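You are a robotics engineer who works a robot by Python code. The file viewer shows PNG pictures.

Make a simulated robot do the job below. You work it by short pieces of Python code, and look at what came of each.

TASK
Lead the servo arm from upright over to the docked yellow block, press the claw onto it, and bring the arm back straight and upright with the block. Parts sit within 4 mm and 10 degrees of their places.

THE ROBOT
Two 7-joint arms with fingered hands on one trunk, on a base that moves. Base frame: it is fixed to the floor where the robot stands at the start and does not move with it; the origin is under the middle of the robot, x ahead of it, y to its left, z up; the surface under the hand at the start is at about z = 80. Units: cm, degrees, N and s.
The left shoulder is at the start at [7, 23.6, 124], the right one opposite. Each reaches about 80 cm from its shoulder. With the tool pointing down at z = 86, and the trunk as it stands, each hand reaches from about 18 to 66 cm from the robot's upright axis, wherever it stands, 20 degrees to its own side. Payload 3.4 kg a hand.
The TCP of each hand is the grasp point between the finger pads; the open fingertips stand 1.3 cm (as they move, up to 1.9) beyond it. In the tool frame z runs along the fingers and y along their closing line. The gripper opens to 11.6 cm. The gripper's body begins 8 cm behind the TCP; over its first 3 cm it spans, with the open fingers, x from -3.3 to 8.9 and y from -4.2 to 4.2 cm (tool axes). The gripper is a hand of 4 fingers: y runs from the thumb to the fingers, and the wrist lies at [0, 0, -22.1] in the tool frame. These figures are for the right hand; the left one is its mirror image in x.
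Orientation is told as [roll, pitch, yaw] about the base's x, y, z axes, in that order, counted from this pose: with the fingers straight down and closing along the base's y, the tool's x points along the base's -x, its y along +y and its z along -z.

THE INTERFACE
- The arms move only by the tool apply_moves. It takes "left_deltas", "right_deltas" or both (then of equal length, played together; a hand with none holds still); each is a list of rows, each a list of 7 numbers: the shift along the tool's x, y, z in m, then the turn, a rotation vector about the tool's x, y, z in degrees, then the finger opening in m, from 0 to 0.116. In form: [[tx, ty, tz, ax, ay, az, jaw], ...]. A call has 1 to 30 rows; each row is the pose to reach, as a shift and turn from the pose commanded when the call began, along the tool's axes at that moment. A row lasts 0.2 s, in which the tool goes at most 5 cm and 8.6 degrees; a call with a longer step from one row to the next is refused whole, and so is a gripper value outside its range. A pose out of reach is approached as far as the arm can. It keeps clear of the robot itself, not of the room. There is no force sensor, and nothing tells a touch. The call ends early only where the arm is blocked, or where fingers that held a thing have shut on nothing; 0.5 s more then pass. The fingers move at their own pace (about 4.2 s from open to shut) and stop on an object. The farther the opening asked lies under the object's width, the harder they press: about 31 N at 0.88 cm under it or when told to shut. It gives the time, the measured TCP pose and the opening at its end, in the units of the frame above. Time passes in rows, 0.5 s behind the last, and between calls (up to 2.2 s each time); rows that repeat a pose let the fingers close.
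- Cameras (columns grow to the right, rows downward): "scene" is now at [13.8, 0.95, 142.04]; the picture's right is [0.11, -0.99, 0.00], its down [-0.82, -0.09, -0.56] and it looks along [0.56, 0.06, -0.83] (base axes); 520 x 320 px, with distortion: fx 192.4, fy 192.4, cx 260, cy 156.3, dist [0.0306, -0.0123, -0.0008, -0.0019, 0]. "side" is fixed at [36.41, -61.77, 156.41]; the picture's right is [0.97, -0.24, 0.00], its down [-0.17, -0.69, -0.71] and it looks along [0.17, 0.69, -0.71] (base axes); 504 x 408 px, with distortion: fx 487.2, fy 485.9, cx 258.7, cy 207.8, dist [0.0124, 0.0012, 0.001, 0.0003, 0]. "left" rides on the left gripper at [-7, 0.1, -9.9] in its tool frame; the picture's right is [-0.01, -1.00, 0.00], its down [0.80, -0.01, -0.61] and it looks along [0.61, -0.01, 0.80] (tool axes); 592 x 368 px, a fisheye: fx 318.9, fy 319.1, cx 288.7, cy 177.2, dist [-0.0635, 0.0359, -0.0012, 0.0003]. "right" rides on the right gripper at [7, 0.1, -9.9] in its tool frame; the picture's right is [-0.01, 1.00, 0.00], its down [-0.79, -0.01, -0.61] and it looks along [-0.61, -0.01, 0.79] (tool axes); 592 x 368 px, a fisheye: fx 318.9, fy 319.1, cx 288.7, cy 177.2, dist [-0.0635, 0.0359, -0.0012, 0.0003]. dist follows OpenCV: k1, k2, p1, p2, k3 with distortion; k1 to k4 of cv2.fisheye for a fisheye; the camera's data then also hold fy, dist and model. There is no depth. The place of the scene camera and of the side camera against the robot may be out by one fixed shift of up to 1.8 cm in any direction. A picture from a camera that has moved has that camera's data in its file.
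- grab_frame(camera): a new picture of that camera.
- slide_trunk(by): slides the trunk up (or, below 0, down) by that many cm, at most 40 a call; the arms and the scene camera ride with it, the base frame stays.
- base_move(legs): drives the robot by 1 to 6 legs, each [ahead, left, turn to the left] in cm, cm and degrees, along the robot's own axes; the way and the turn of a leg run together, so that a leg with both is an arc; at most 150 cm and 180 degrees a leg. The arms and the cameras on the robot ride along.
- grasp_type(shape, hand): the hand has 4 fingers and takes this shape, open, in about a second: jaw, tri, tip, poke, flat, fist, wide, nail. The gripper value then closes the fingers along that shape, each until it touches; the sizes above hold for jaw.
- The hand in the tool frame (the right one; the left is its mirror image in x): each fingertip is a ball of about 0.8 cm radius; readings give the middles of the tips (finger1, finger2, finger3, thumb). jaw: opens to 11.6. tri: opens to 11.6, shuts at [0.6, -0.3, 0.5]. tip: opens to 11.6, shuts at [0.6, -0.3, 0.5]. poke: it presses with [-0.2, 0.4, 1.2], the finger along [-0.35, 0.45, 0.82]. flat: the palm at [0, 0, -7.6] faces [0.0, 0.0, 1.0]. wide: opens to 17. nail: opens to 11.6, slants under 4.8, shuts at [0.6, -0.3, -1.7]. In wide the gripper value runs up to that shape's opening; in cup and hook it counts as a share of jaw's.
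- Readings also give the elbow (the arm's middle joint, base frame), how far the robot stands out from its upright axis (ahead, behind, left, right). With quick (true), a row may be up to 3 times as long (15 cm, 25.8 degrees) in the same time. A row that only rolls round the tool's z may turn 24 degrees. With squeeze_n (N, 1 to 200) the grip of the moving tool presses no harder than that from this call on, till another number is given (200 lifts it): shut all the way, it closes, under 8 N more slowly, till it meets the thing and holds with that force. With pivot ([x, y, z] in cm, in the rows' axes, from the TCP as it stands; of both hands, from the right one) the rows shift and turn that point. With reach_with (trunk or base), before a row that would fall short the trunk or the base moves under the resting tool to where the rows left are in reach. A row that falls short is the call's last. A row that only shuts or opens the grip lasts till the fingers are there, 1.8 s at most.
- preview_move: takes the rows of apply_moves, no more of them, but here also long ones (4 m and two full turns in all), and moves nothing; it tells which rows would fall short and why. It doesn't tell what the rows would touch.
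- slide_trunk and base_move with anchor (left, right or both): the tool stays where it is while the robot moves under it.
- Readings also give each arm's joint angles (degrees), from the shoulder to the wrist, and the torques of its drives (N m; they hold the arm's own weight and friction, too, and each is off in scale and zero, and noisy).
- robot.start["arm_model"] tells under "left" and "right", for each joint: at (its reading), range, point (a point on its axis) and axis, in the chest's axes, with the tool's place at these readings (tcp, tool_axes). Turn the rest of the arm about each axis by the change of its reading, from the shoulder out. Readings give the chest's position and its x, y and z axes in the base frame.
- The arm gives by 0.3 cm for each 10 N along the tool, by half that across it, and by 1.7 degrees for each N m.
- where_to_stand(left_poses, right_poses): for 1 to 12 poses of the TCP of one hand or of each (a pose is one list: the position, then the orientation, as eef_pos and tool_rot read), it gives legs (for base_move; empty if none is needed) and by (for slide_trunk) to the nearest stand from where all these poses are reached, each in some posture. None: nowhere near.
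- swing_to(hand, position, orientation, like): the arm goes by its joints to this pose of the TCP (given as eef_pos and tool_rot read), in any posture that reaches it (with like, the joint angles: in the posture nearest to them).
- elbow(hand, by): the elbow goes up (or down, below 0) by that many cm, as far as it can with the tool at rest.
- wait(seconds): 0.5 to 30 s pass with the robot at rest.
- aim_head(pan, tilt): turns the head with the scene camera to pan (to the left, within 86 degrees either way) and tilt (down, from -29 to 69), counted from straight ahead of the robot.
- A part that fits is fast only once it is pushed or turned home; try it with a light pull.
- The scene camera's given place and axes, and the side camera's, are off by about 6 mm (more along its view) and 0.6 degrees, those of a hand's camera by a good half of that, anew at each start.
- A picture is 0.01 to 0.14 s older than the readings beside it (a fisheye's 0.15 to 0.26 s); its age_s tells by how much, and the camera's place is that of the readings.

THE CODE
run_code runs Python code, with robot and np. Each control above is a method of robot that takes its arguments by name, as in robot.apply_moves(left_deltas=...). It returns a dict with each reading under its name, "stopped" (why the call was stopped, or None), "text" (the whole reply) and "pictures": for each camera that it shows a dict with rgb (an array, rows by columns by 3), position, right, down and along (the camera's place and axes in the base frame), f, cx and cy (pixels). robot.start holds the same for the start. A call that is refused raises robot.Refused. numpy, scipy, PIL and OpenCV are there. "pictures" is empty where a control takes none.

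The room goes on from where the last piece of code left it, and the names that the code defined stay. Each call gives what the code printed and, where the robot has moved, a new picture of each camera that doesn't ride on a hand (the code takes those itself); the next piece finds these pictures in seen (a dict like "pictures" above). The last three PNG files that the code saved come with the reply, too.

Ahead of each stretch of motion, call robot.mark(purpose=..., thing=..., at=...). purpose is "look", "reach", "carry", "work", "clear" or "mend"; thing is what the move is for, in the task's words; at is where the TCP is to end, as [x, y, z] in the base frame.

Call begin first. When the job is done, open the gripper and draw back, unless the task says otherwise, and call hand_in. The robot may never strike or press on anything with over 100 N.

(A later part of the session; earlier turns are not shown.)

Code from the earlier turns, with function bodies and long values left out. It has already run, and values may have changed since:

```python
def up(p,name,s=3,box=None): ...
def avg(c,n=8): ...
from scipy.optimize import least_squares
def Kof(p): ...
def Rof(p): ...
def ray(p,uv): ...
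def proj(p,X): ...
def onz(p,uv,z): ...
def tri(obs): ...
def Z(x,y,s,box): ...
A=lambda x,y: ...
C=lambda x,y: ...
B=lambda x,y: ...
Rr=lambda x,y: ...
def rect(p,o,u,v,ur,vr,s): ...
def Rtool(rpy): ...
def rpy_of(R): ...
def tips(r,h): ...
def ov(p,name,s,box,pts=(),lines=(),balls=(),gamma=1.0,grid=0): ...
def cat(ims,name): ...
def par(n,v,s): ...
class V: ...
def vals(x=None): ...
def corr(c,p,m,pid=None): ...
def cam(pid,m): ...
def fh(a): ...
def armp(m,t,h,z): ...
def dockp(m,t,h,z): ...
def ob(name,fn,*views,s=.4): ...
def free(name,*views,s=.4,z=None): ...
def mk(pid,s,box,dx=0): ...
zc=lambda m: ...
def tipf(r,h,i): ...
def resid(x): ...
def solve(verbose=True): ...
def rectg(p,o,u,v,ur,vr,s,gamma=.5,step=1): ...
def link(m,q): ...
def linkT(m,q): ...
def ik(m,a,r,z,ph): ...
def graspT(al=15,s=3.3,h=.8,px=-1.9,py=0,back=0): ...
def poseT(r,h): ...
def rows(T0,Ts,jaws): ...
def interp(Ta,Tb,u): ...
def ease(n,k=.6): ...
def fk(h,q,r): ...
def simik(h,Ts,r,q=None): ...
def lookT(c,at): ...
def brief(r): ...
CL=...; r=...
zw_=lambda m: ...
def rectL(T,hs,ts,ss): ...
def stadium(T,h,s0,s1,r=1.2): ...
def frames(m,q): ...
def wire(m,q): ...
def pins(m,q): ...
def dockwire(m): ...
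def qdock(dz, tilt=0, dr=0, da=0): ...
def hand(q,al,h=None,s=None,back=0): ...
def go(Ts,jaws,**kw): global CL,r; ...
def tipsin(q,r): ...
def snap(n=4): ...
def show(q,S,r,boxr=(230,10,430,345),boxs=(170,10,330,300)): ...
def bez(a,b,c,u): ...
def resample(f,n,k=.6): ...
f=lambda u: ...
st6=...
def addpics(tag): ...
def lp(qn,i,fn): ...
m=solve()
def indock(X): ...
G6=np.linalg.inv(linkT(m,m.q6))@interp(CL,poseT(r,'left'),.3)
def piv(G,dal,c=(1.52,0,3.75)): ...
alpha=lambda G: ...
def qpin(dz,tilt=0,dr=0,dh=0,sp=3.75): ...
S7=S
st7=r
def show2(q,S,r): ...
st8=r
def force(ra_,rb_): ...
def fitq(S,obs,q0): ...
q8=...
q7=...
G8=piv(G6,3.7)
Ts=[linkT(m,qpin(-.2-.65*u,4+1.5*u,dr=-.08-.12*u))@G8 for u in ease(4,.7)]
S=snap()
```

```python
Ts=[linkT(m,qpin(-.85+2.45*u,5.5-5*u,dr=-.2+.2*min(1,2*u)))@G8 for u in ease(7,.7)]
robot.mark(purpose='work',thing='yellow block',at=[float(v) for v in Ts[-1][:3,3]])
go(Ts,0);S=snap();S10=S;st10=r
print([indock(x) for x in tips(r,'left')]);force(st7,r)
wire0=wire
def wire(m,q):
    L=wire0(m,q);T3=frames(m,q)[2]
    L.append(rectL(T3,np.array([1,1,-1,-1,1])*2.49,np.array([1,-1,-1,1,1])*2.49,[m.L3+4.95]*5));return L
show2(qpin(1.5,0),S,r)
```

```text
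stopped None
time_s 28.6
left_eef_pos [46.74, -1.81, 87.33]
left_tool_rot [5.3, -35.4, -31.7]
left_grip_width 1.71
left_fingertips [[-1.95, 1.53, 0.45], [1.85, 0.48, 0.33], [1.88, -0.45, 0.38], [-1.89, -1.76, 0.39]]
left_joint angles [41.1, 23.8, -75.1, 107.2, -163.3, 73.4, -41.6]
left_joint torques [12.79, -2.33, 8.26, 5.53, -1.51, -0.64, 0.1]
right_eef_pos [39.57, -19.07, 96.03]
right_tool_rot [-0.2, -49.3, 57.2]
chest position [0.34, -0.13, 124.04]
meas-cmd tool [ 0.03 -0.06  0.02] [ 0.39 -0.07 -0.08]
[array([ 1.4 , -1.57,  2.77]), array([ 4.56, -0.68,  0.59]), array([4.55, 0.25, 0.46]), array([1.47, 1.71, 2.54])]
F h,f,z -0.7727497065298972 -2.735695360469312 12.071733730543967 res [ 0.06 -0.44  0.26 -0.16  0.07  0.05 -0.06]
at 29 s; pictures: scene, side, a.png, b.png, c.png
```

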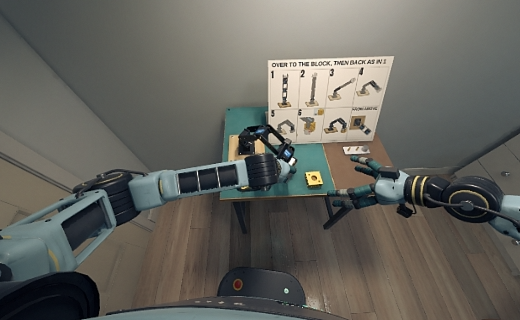

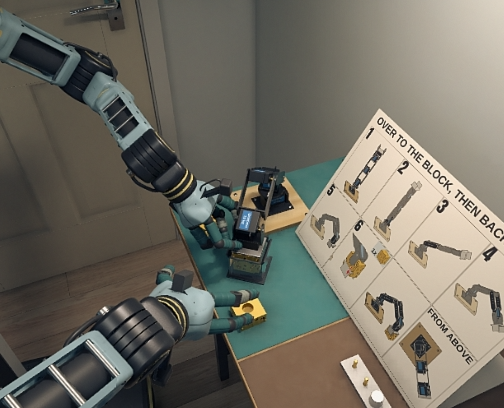

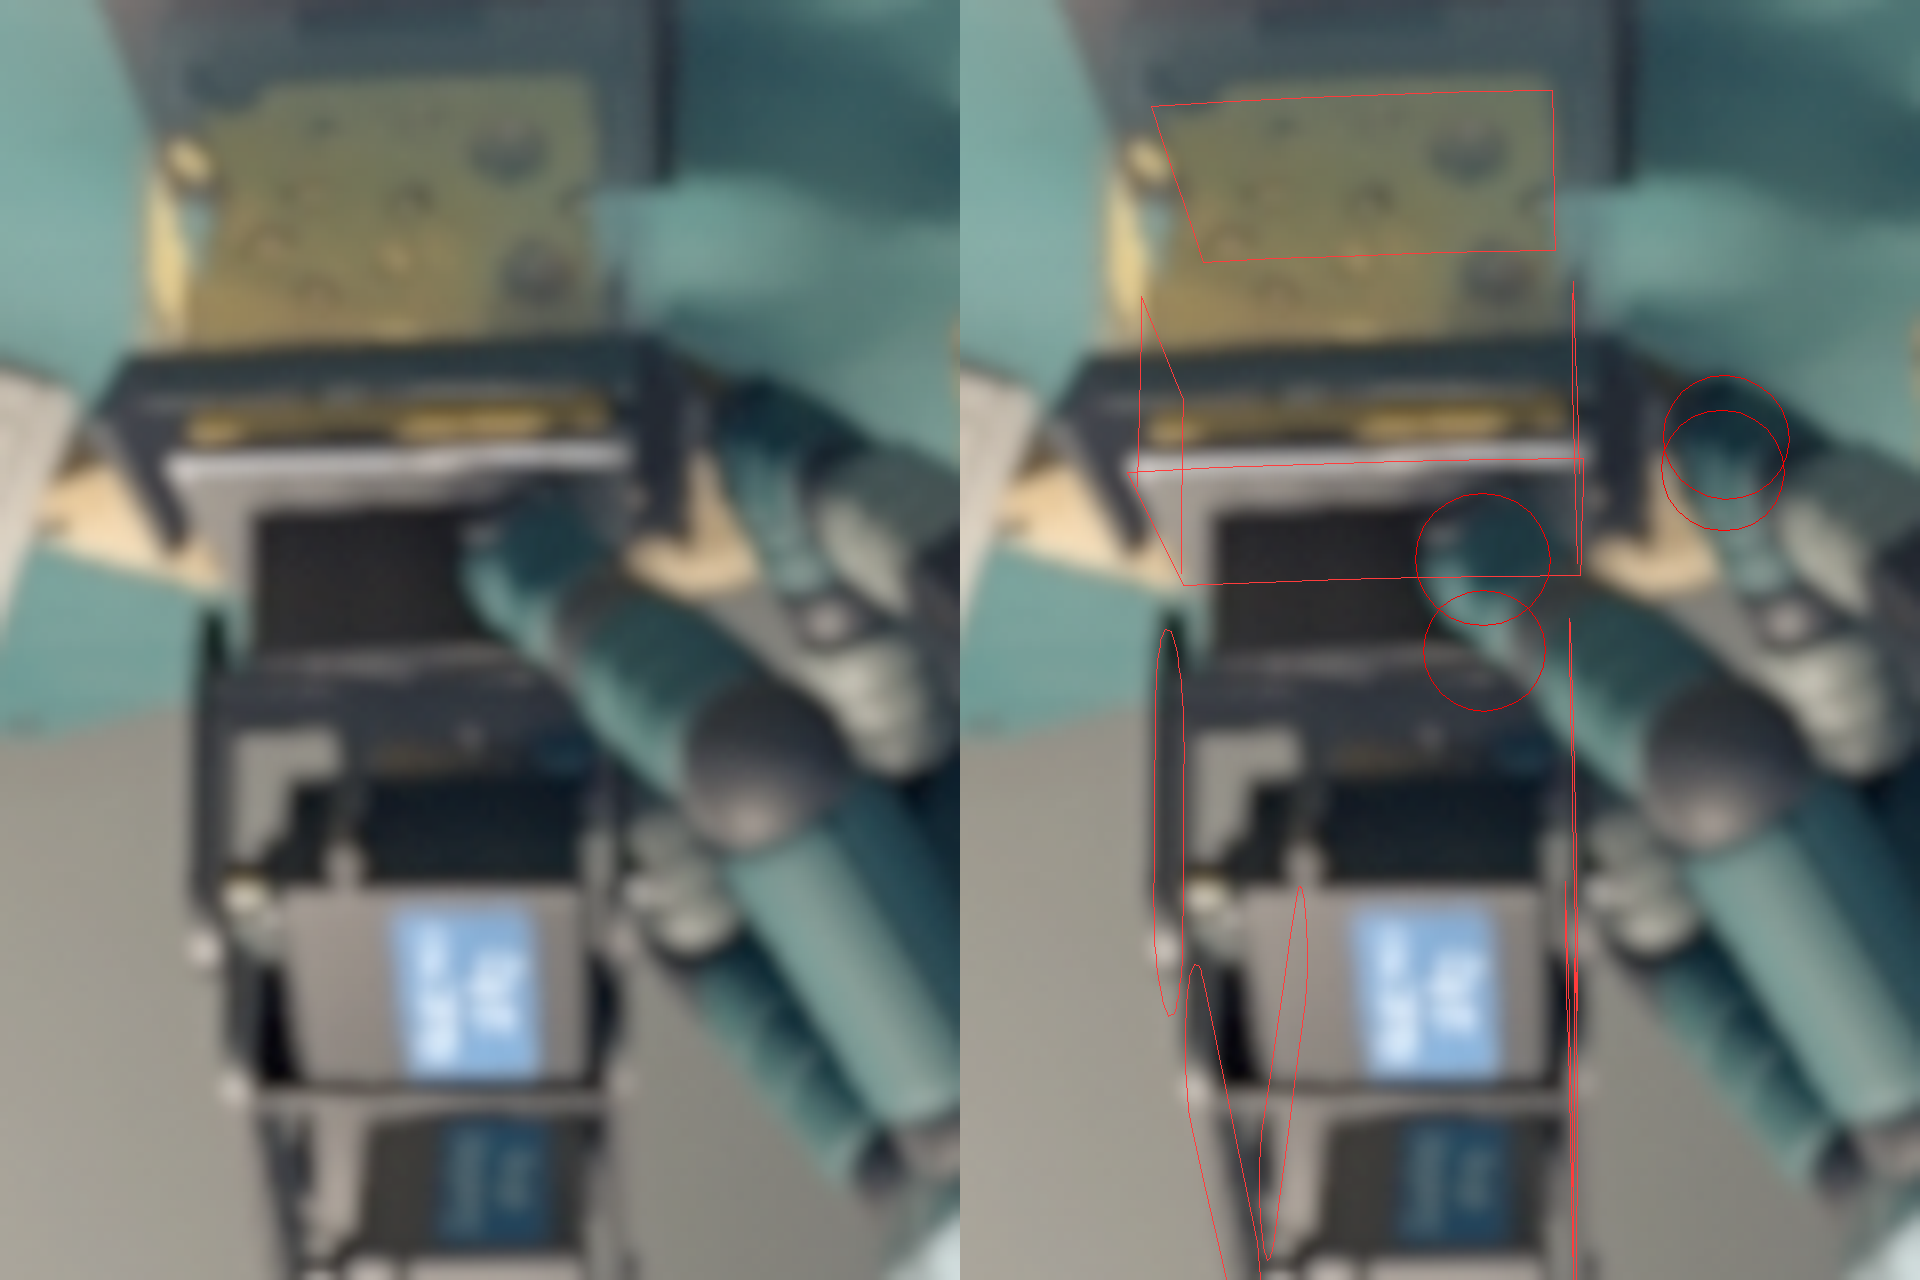

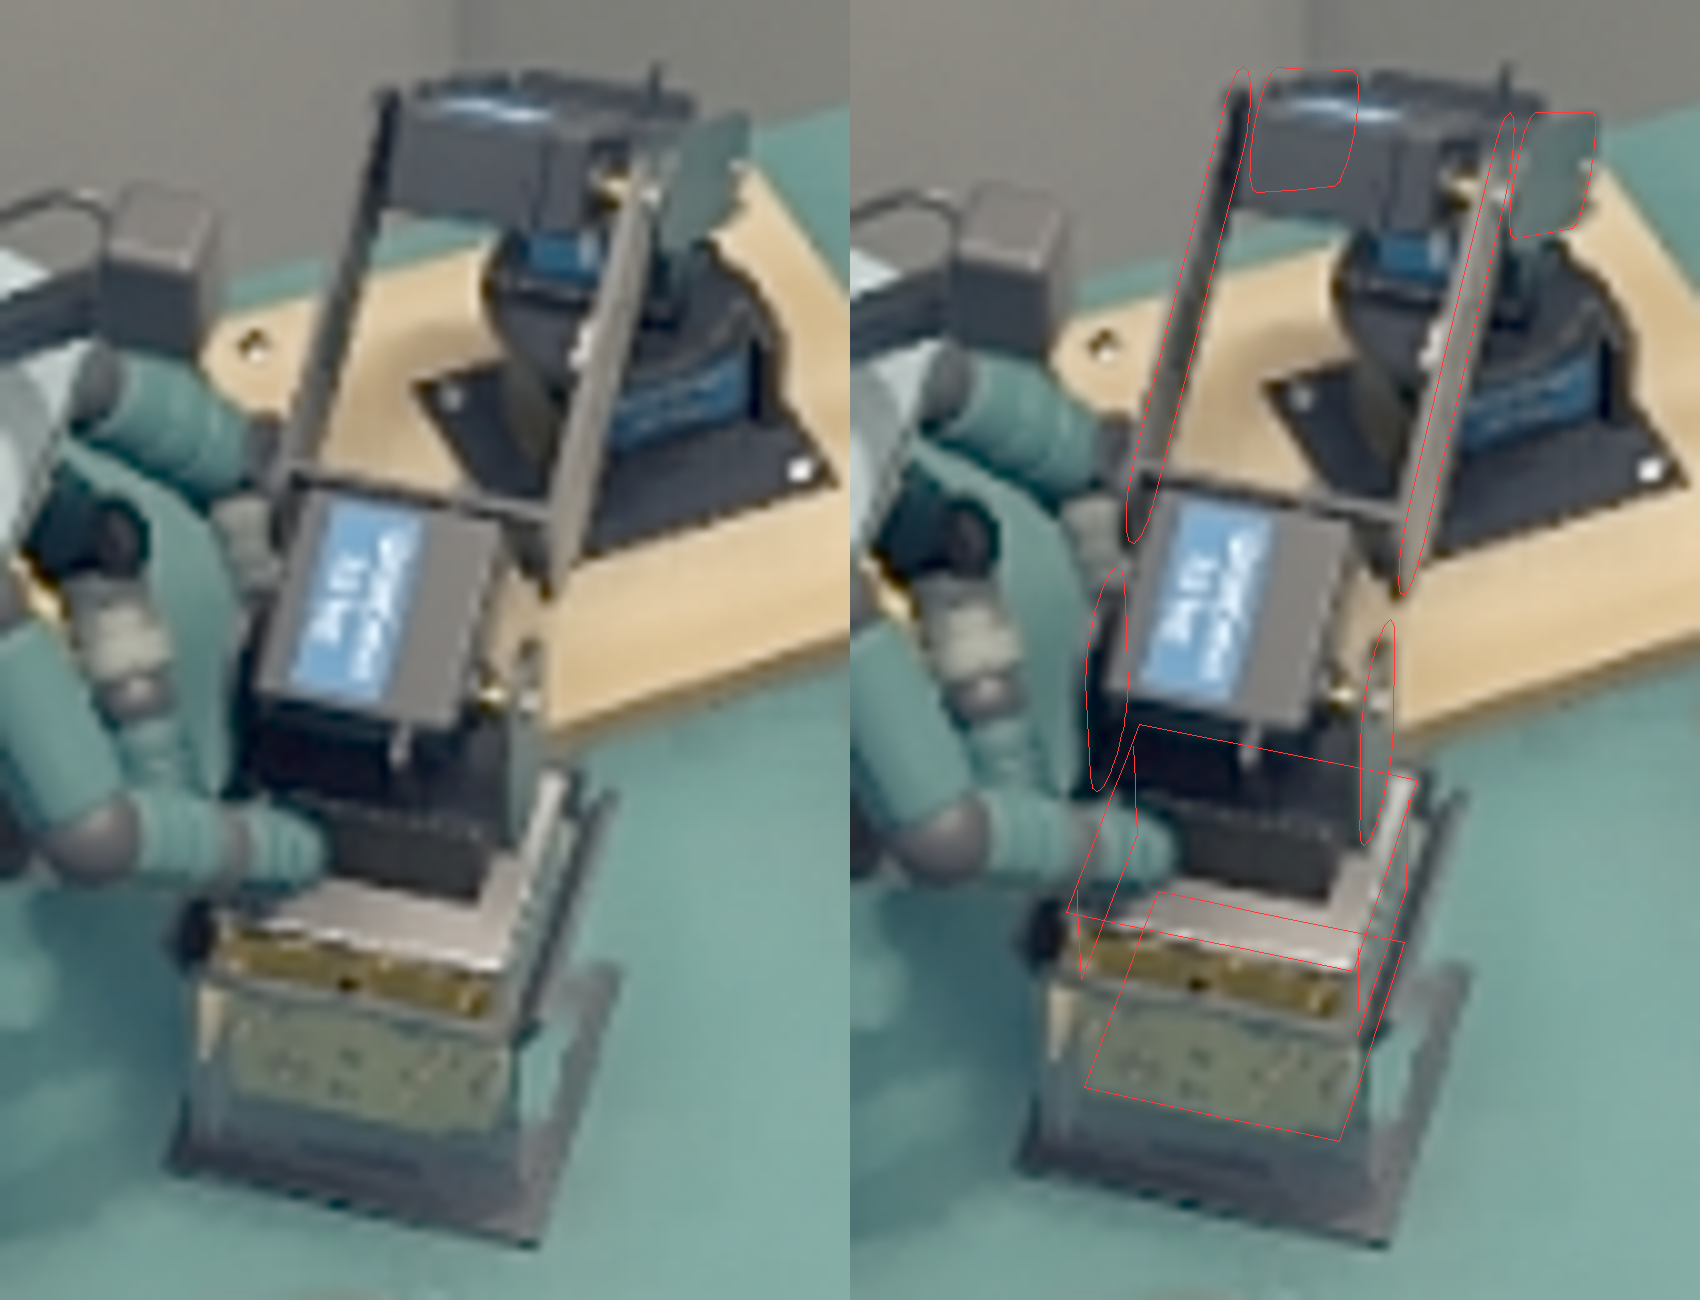

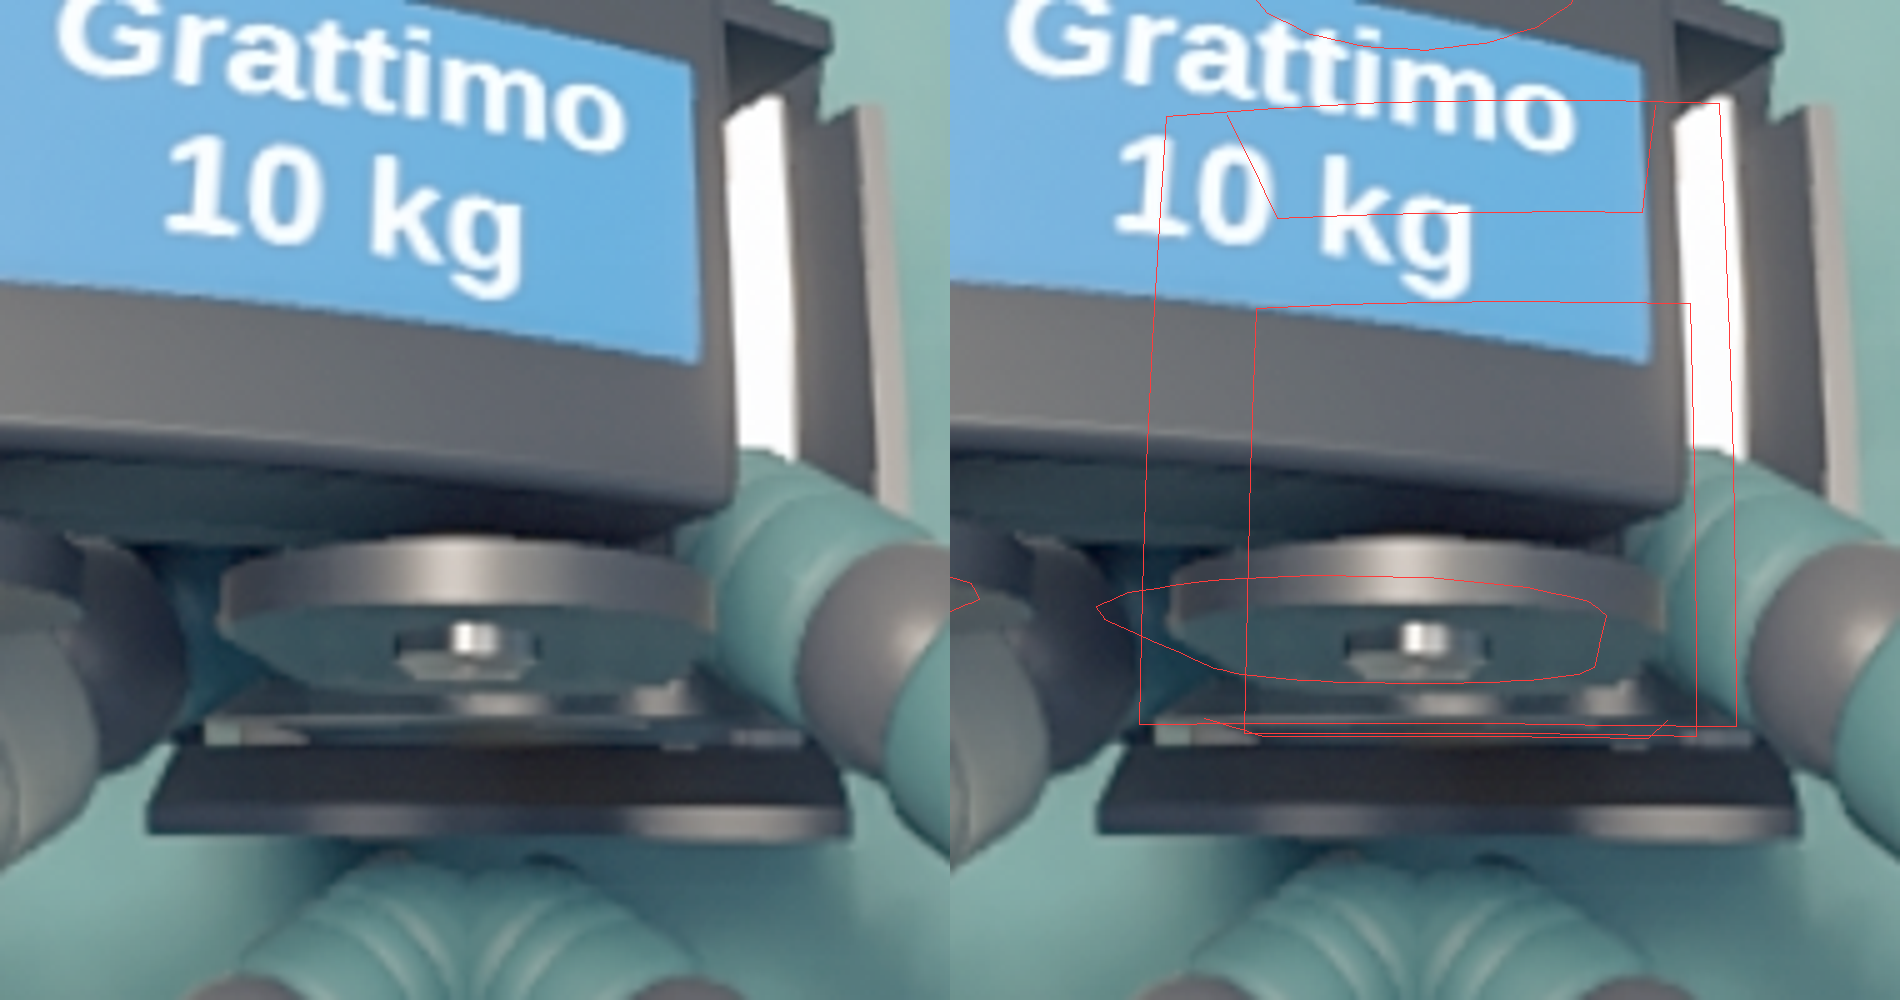

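```python
q10=fitq(S,[('left',2,[m.wl,0,0],Z(468,665,5,(190,0))),('side',2,[-m.wp,0,0],Z(531,700,10,(210,160))),('side',1,[-m.wp,0,0],Z(652,193,10,(210,160))),
 ('side',2,[-m.mh,-m.mt,m.L3-m.pt],Z(480,902,10,(210,160))),('right',2,[-m.mh,-m.mt,m.L3-m.pt],Z(253,512,8,(240,30))),('left',2,[-m.ch,-m.ct,m.L3-m.pt],Z(783,95,5,(190,0)))],qpin(1.5))
print(tipsin(q10,r));LB=m.L3+4.95
bot=lambda q:indock((linkT(m,q)@[0,0,LB,1])[:3]);print(bot(q10))
G10=np.linalg.inv(linkT(m,q10))@CL
def qout(z,rad,w):
    s=least_squares(lambda x:bot([m.ad,x[0],x[1],w])[1:]-[rad,z],q10[1:3]);return np.array([m.ad,*s.x,w])
b0=bot(q10)
Q=[qout(b0[2]+(1.9-b0[2])*u,b0[1]*(1-min(1,3*u))+.05*min(1,3*u),q10[3]+2*u) for u in ease(9,.6)]
for q in Q: print(q,180-q[1:].sum(),bot(q))
Ts=[linkT(m,q)@G10 for q in Q]
robot.mark(purpose='carry',thing='servo arm with the yellow block',at=[float(v) for v in (linkT(m,[m.a0,0,0,0])@piv(G10,-8))[:3,3]])
pv=robot.preview_move(left_deltas=rows(CL,Ts,0))['text'];print(pv)
if 'short' not in pv and abs(b0[1])<.5 and abs(q10[0]-m.ad)<.6:
    go(Ts,0);S=snap();S11=S;st11=r;force(st7,r)
    show(Q[-1],S,r,(210,0,410,260),(170,130,330,330))
```

```text
q [241.27  52.35  64.78  65.42] 182.5462340028317 res [-0.1  0.1  0.3  0.8  0.3  0.8 -0.7  0.5 -0.2  0.6 -0.1 -0.1]
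[[ 1.4   1.71  3.65]
 [ 4.56  0.72  5.79]
 [ 4.56 -0.21  5.88]
 [ 1.48 -1.58  3.74]]
[-0.   -0.14 -3.64]
[241.25  50.86  65.36  65.54] -1.766009882472133 [-0.   -0.11 -3.29]
[241.25  48.6   66.18  65.73] -0.5153775550189721 [ 0.   -0.05 -2.76]
[241.25  45.75  67.1   65.98] 1.173287229273626 [ 0.    0.02 -2.07]
[241.25  42.39  68.26  66.27] 3.0829616429055022 [ 0.    0.05 -1.28]
[241.25  38.87  69.43  66.56] 5.132146799477198 [ 0.    0.05 -0.46]
[241.25  35.59  70.35  66.85] 7.2113115264071155 [-0.    0.05  0.33]
[241.25  32.81  70.98  67.1 ] 9.111862234839322 [0.   0.05 1.02]
[241.25  30.71  71.36  67.29] 10.638933647575413 [0.   0.05 1.55]
[241.25  29.38  71.56  67.42] 11.649952365762545 [0.   0.05 1.9 ]
every row is in reach
left fingertips at the last pose, as now bent (base frame): [[49.6, -0.1, 93.4], [46.2, 0.2, 91.4], [45.7, -0.7, 91.6], [48.0, -2.9, 94.0]]
stopped None
time_s 30.9
left_eef_pos [47.16, -1.13, 92.81]
left_tool_rot [-11.5, -34.9, -22.2]
left_grip_width 1.7
left_fingertips [[-1.85, 1.47, 0.29], [1.85, 0.48, 0.33], [1.88, -0.45, 0.38], [-2.01, -1.86, 0.31]]
left_joint angles [42.4, 30.8, -65.4, 113.4, -145.8, 68.8, -44.4]
left_joint torques [12.07, 3.45, 9.31, 2.12, -1.68, -0.19, 0.26]
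right_eef_pos [39.47, -19.34, 95.85]
right_tool_rot [-0.2, -49.4, 57.2]
chest position [0.17, -0.21, 123.97]
meas-cmd tool [-0.02 -0.43  0.01] [0.13 0.   0.35]
F h,f,z -1.5298125637249866 -9.276120669705184 8.43896739611381 res [-0.25  1.23  0.48 -0.21  0.25 -0.18 -0.  ]
at 31 s; pictures: scene, side, a.png, b.png
```

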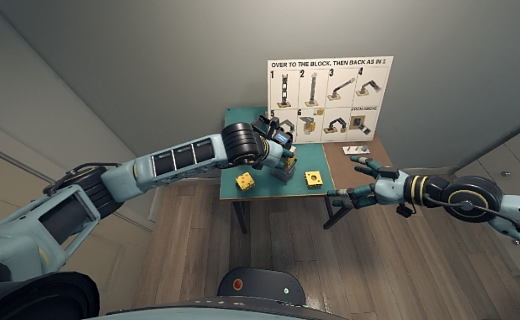

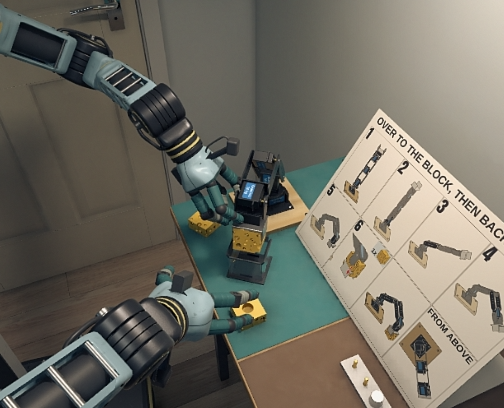

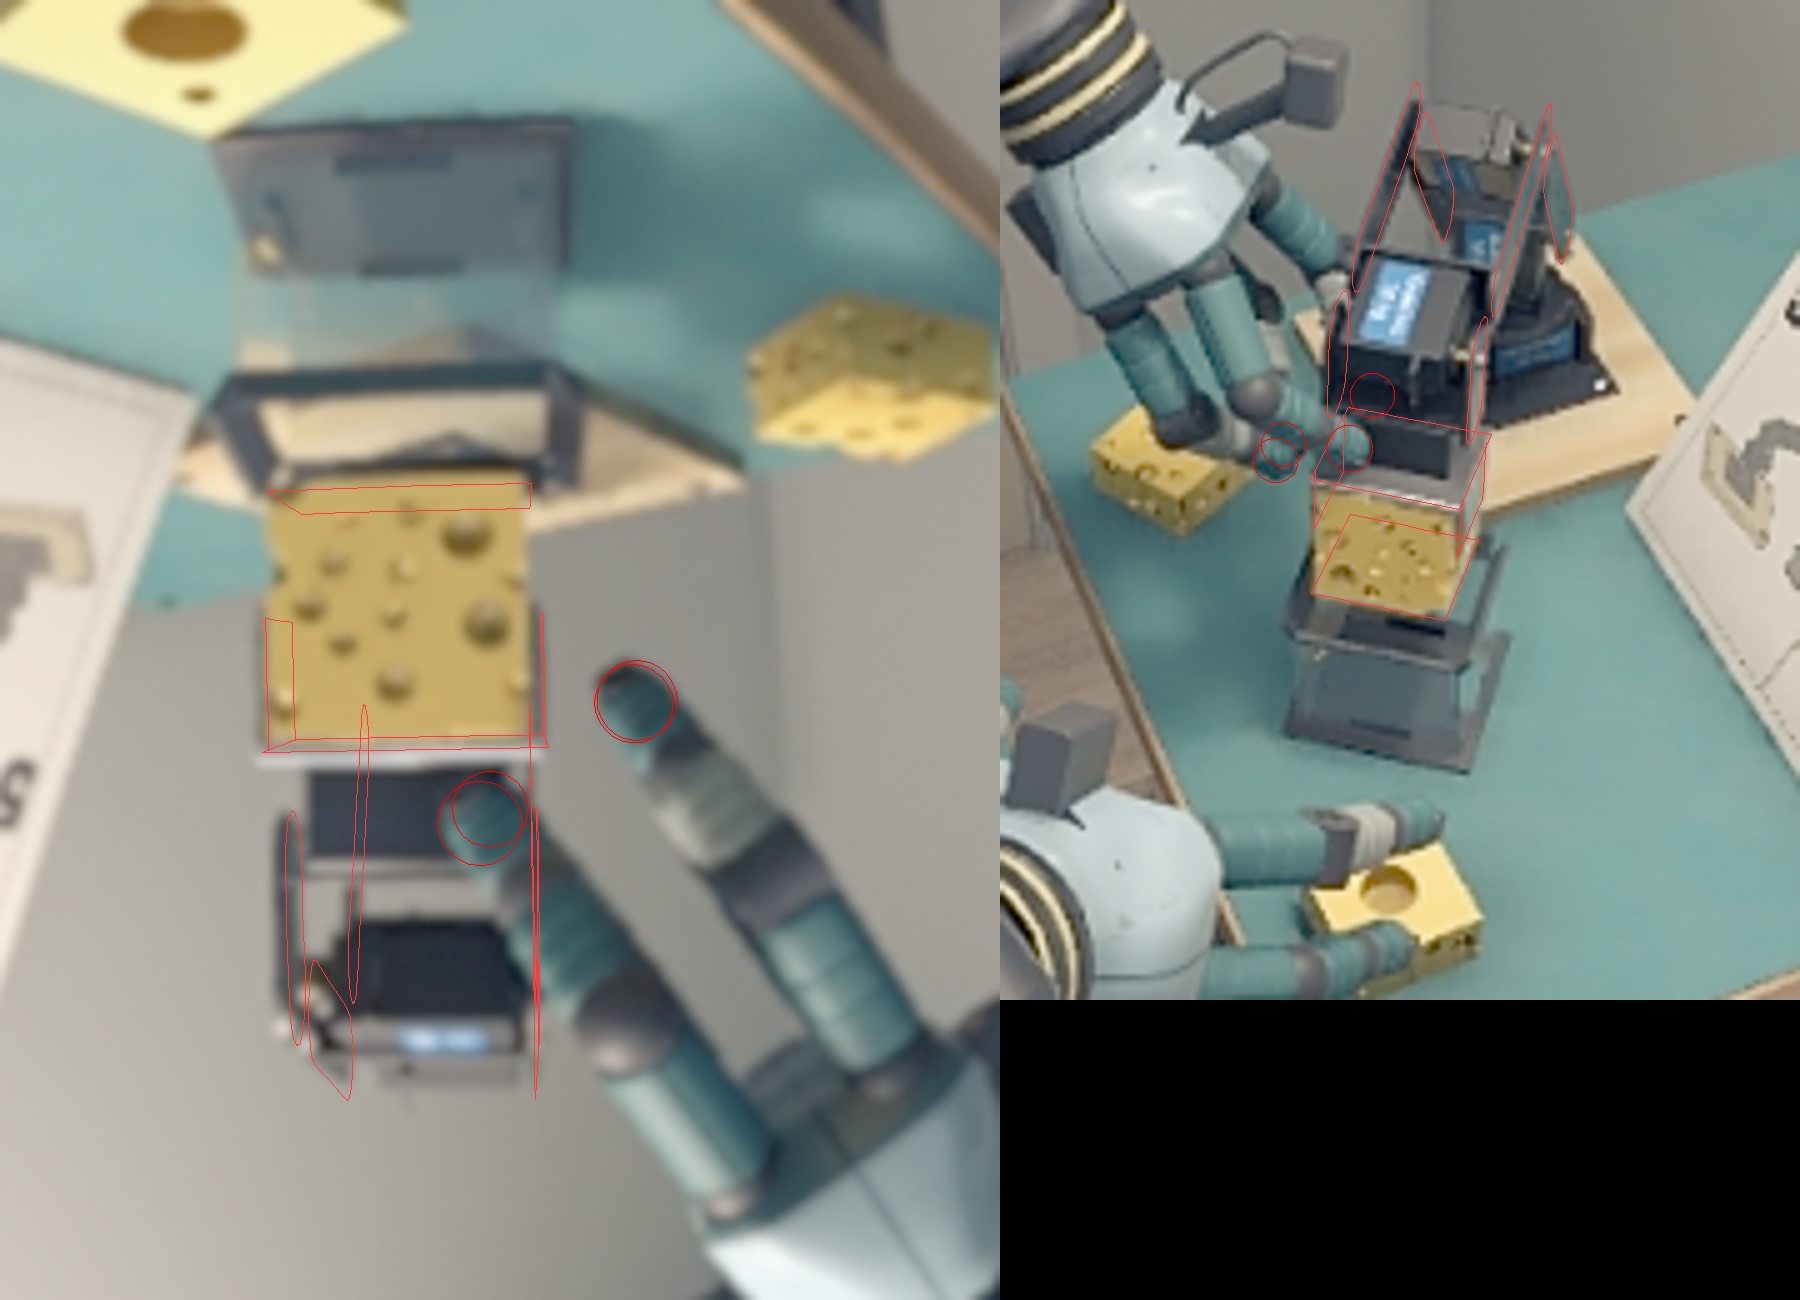

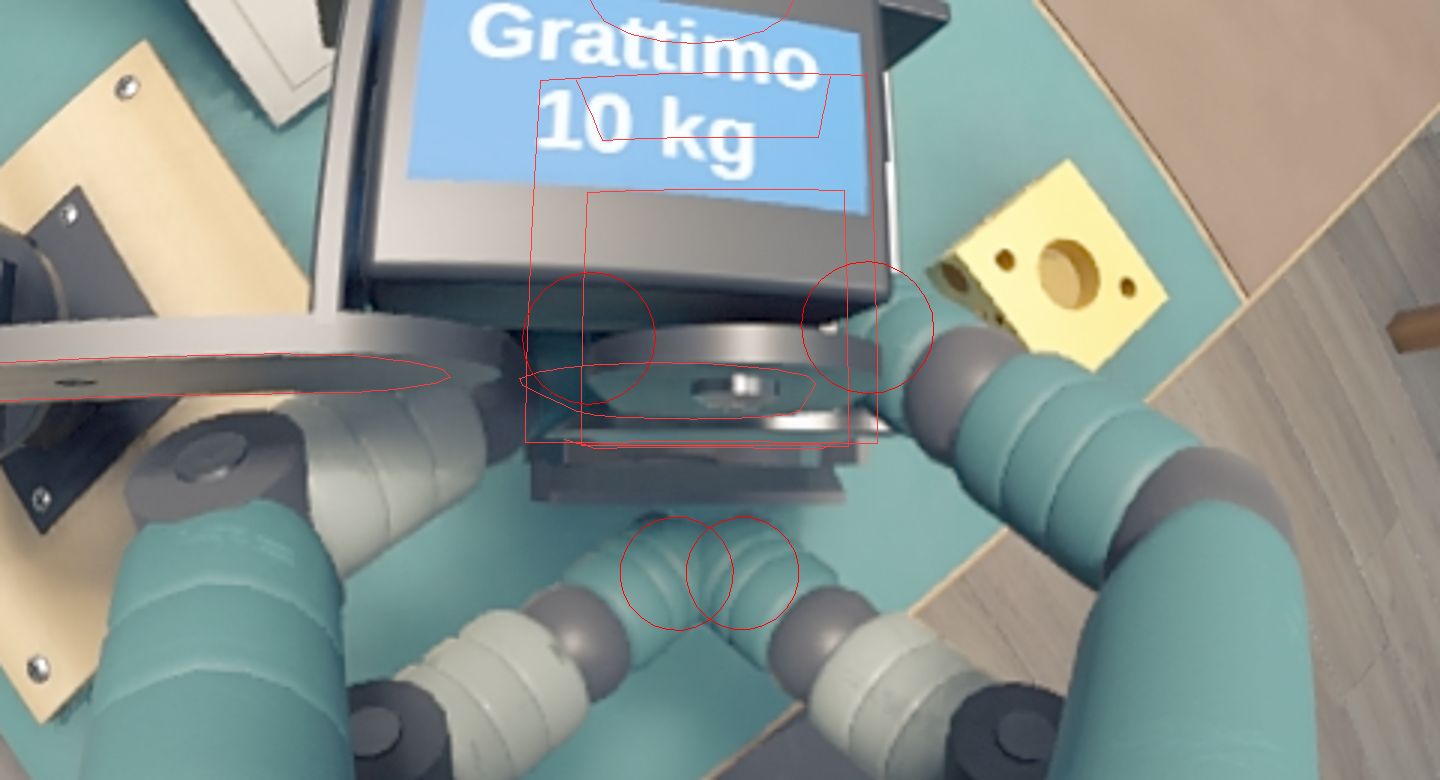

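```python
zl=lambda x,y:Z(x,y,3,(50,0));zr=lambda x,y:Z(x,y,5,(210,0));zs_=lambda x,y:Z(x-1000,y,5,(170,130))
q11=fitq(S,[('left',2,[m.wl,0,0],zl(735,401)),('side',2,[-m.wp,0,0],zs_(1480,359)),('side',1,[-m.wp,0,0],zs_(1544,151)),
 ('side',2,[-m.mh,-m.mt,m.L3-m.pt],zs_(1449,480)),('right',2,[-m.ch,-m.ct,m.L3-m.pt],zr(255,770)),('right',2,[m.ch,-m.ct,m.L3-m.pt],zr(547,765)),('left',2,[-m.ch,-m.ct,m.L3-m.pt],zl(889,70))],Q[-1])
print(tipsin(q11,r),bot(q11))
G11=np.linalg.inv(linkT(m,q11))@poseT(r,'left');print(G11,alpha(G11))
cat([ov(S['right'],None,8,(245,65,365,225),gamma=.7),ov(S['right'],None,8,(245,65,365,225),gamma=.7,lines=wire(m,q11))],'a.png')
```

```text
q [241.48  32.49  66.58  72.41] 171.47865455738855 res [ 0.   1.2  0.5  0.6  0.6  0.3 -0.9  0.3  0.3 -0.4 -0.4 -0.4 -0.1 -2. ]
[[ 1.58  1.61  3.55]
 [ 4.58  0.6   5.71]
 [ 4.58 -0.33  5.76]
 [ 1.45 -1.72  3.43]] [-0.07  0.06  1.82]
[[ 0.82 -0.01 -0.58  3.26]
 [-0.    1.   -0.02  0.13]
 [ 0.58  0.02  0.82  4.37]
 [ 0.    0.    0.    1.  ]] 54.60030814278566
at 31 s; pictures: a.png
```

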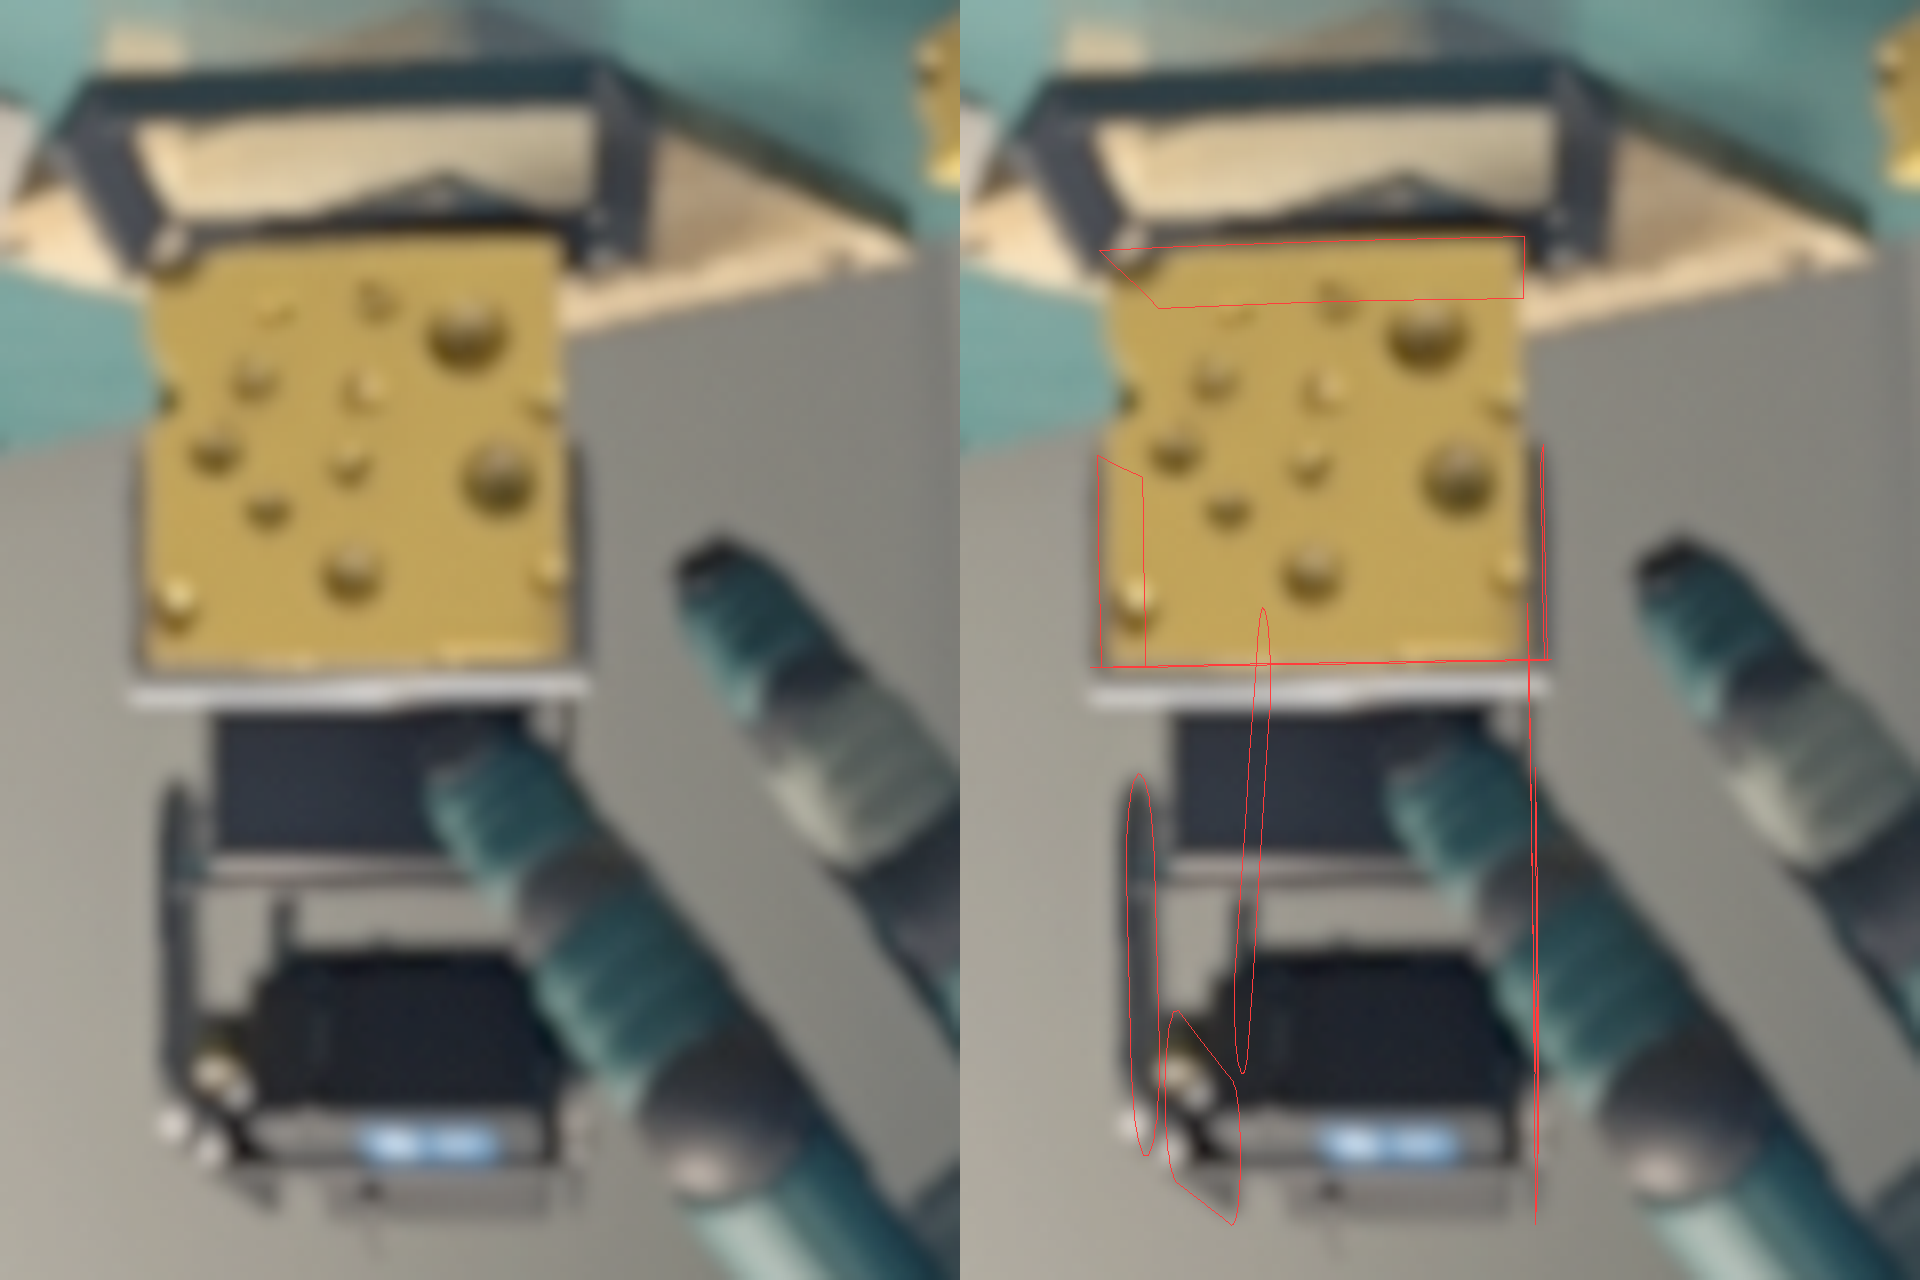

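```python
G11c=np.linalg.inv(linkT(m,q11))@CL
qe=np.array([m.a0+24,10,56,40]);qc=np.array([m.ad,23,62,60])
f=lambda u:linkT(m,bez(q11,qc,qe,u))@piv(interp(G11c,G11,.4*u),-3.5*u*u,(1.5,0,3.45))
us=resample(f,13,.5);Ts=[f(u) for u in us]
for u in us[:6]:
    q=bez(q11,qc,qe,u);print(q,min(indock(x)[2] for x in wire(m,q)[-1]))
pv=robot.preview_move(left_deltas=rows(CL,Ts,0))['text'];print(pv)
if 'short' not in pv:
    go(Ts,0);S=snap();S12=S;st12=r;print(tipsin(qe,r))
    show(qe,S,r,(240,60,440,360),(150,80,310,300))
```

```text
[241.32  31.17  65.94  70.68] 1.8701378824381436
[240.76  29.49  65.14  68.43] 2.456579297468778
[239.64  27.53  64.2   65.74] 3.2239944655957373
[237.9   25.38  63.18  62.74] 4.16309730069672
[235.57  23.15  62.13  59.58] 5.24709529801801
[232.78  20.93  61.08  56.37] 6.4354116099073195
every row is in reach
left fingertips at the last pose, as now bent (base frame): [[45.2, 5.0, 101.5], [41.5, 6.1, 101.8], [41.3, 6.0, 102.7], [44.5, 4.6, 104.7]]
stopped None
time_s 34.0
left_eef_pos [43.14, 5.47, 102.71]
left_tool_rot [-78.0, -9.7, -18.7]
left_grip_width 1.71
left_fingertips [[-1.85, 1.47, 0.29], [1.85, 0.48, 0.33], [1.88, -0.45, 0.38], [-1.9, -1.92, 0.44]]
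left_joint angles [34.3, 38.3, -39.6, 88.1, -53.9, 79.3, -92.7]
left_joint torques [11.99, 3.94, 6.94, 3.42, 1.46, -0.48, 0.11]
right_eef_pos [39.51, -19.07, 95.92]
right_tool_rot [-0.2, -49.2, 57.2]
chest position [0.12, -0.14, 123.89]
meas-cmd tool [ 0.08 -0.24  0.21] [-0.27 -0.07  0.18]
[[ 1.52  1.63  3.76]
 [ 4.38  0.62  6.11]
 [ 4.37 -0.31  6.16]
 [ 1.4  -1.76  3.81]]
at 34 s; pictures: scene, side, a.png, b.png
```

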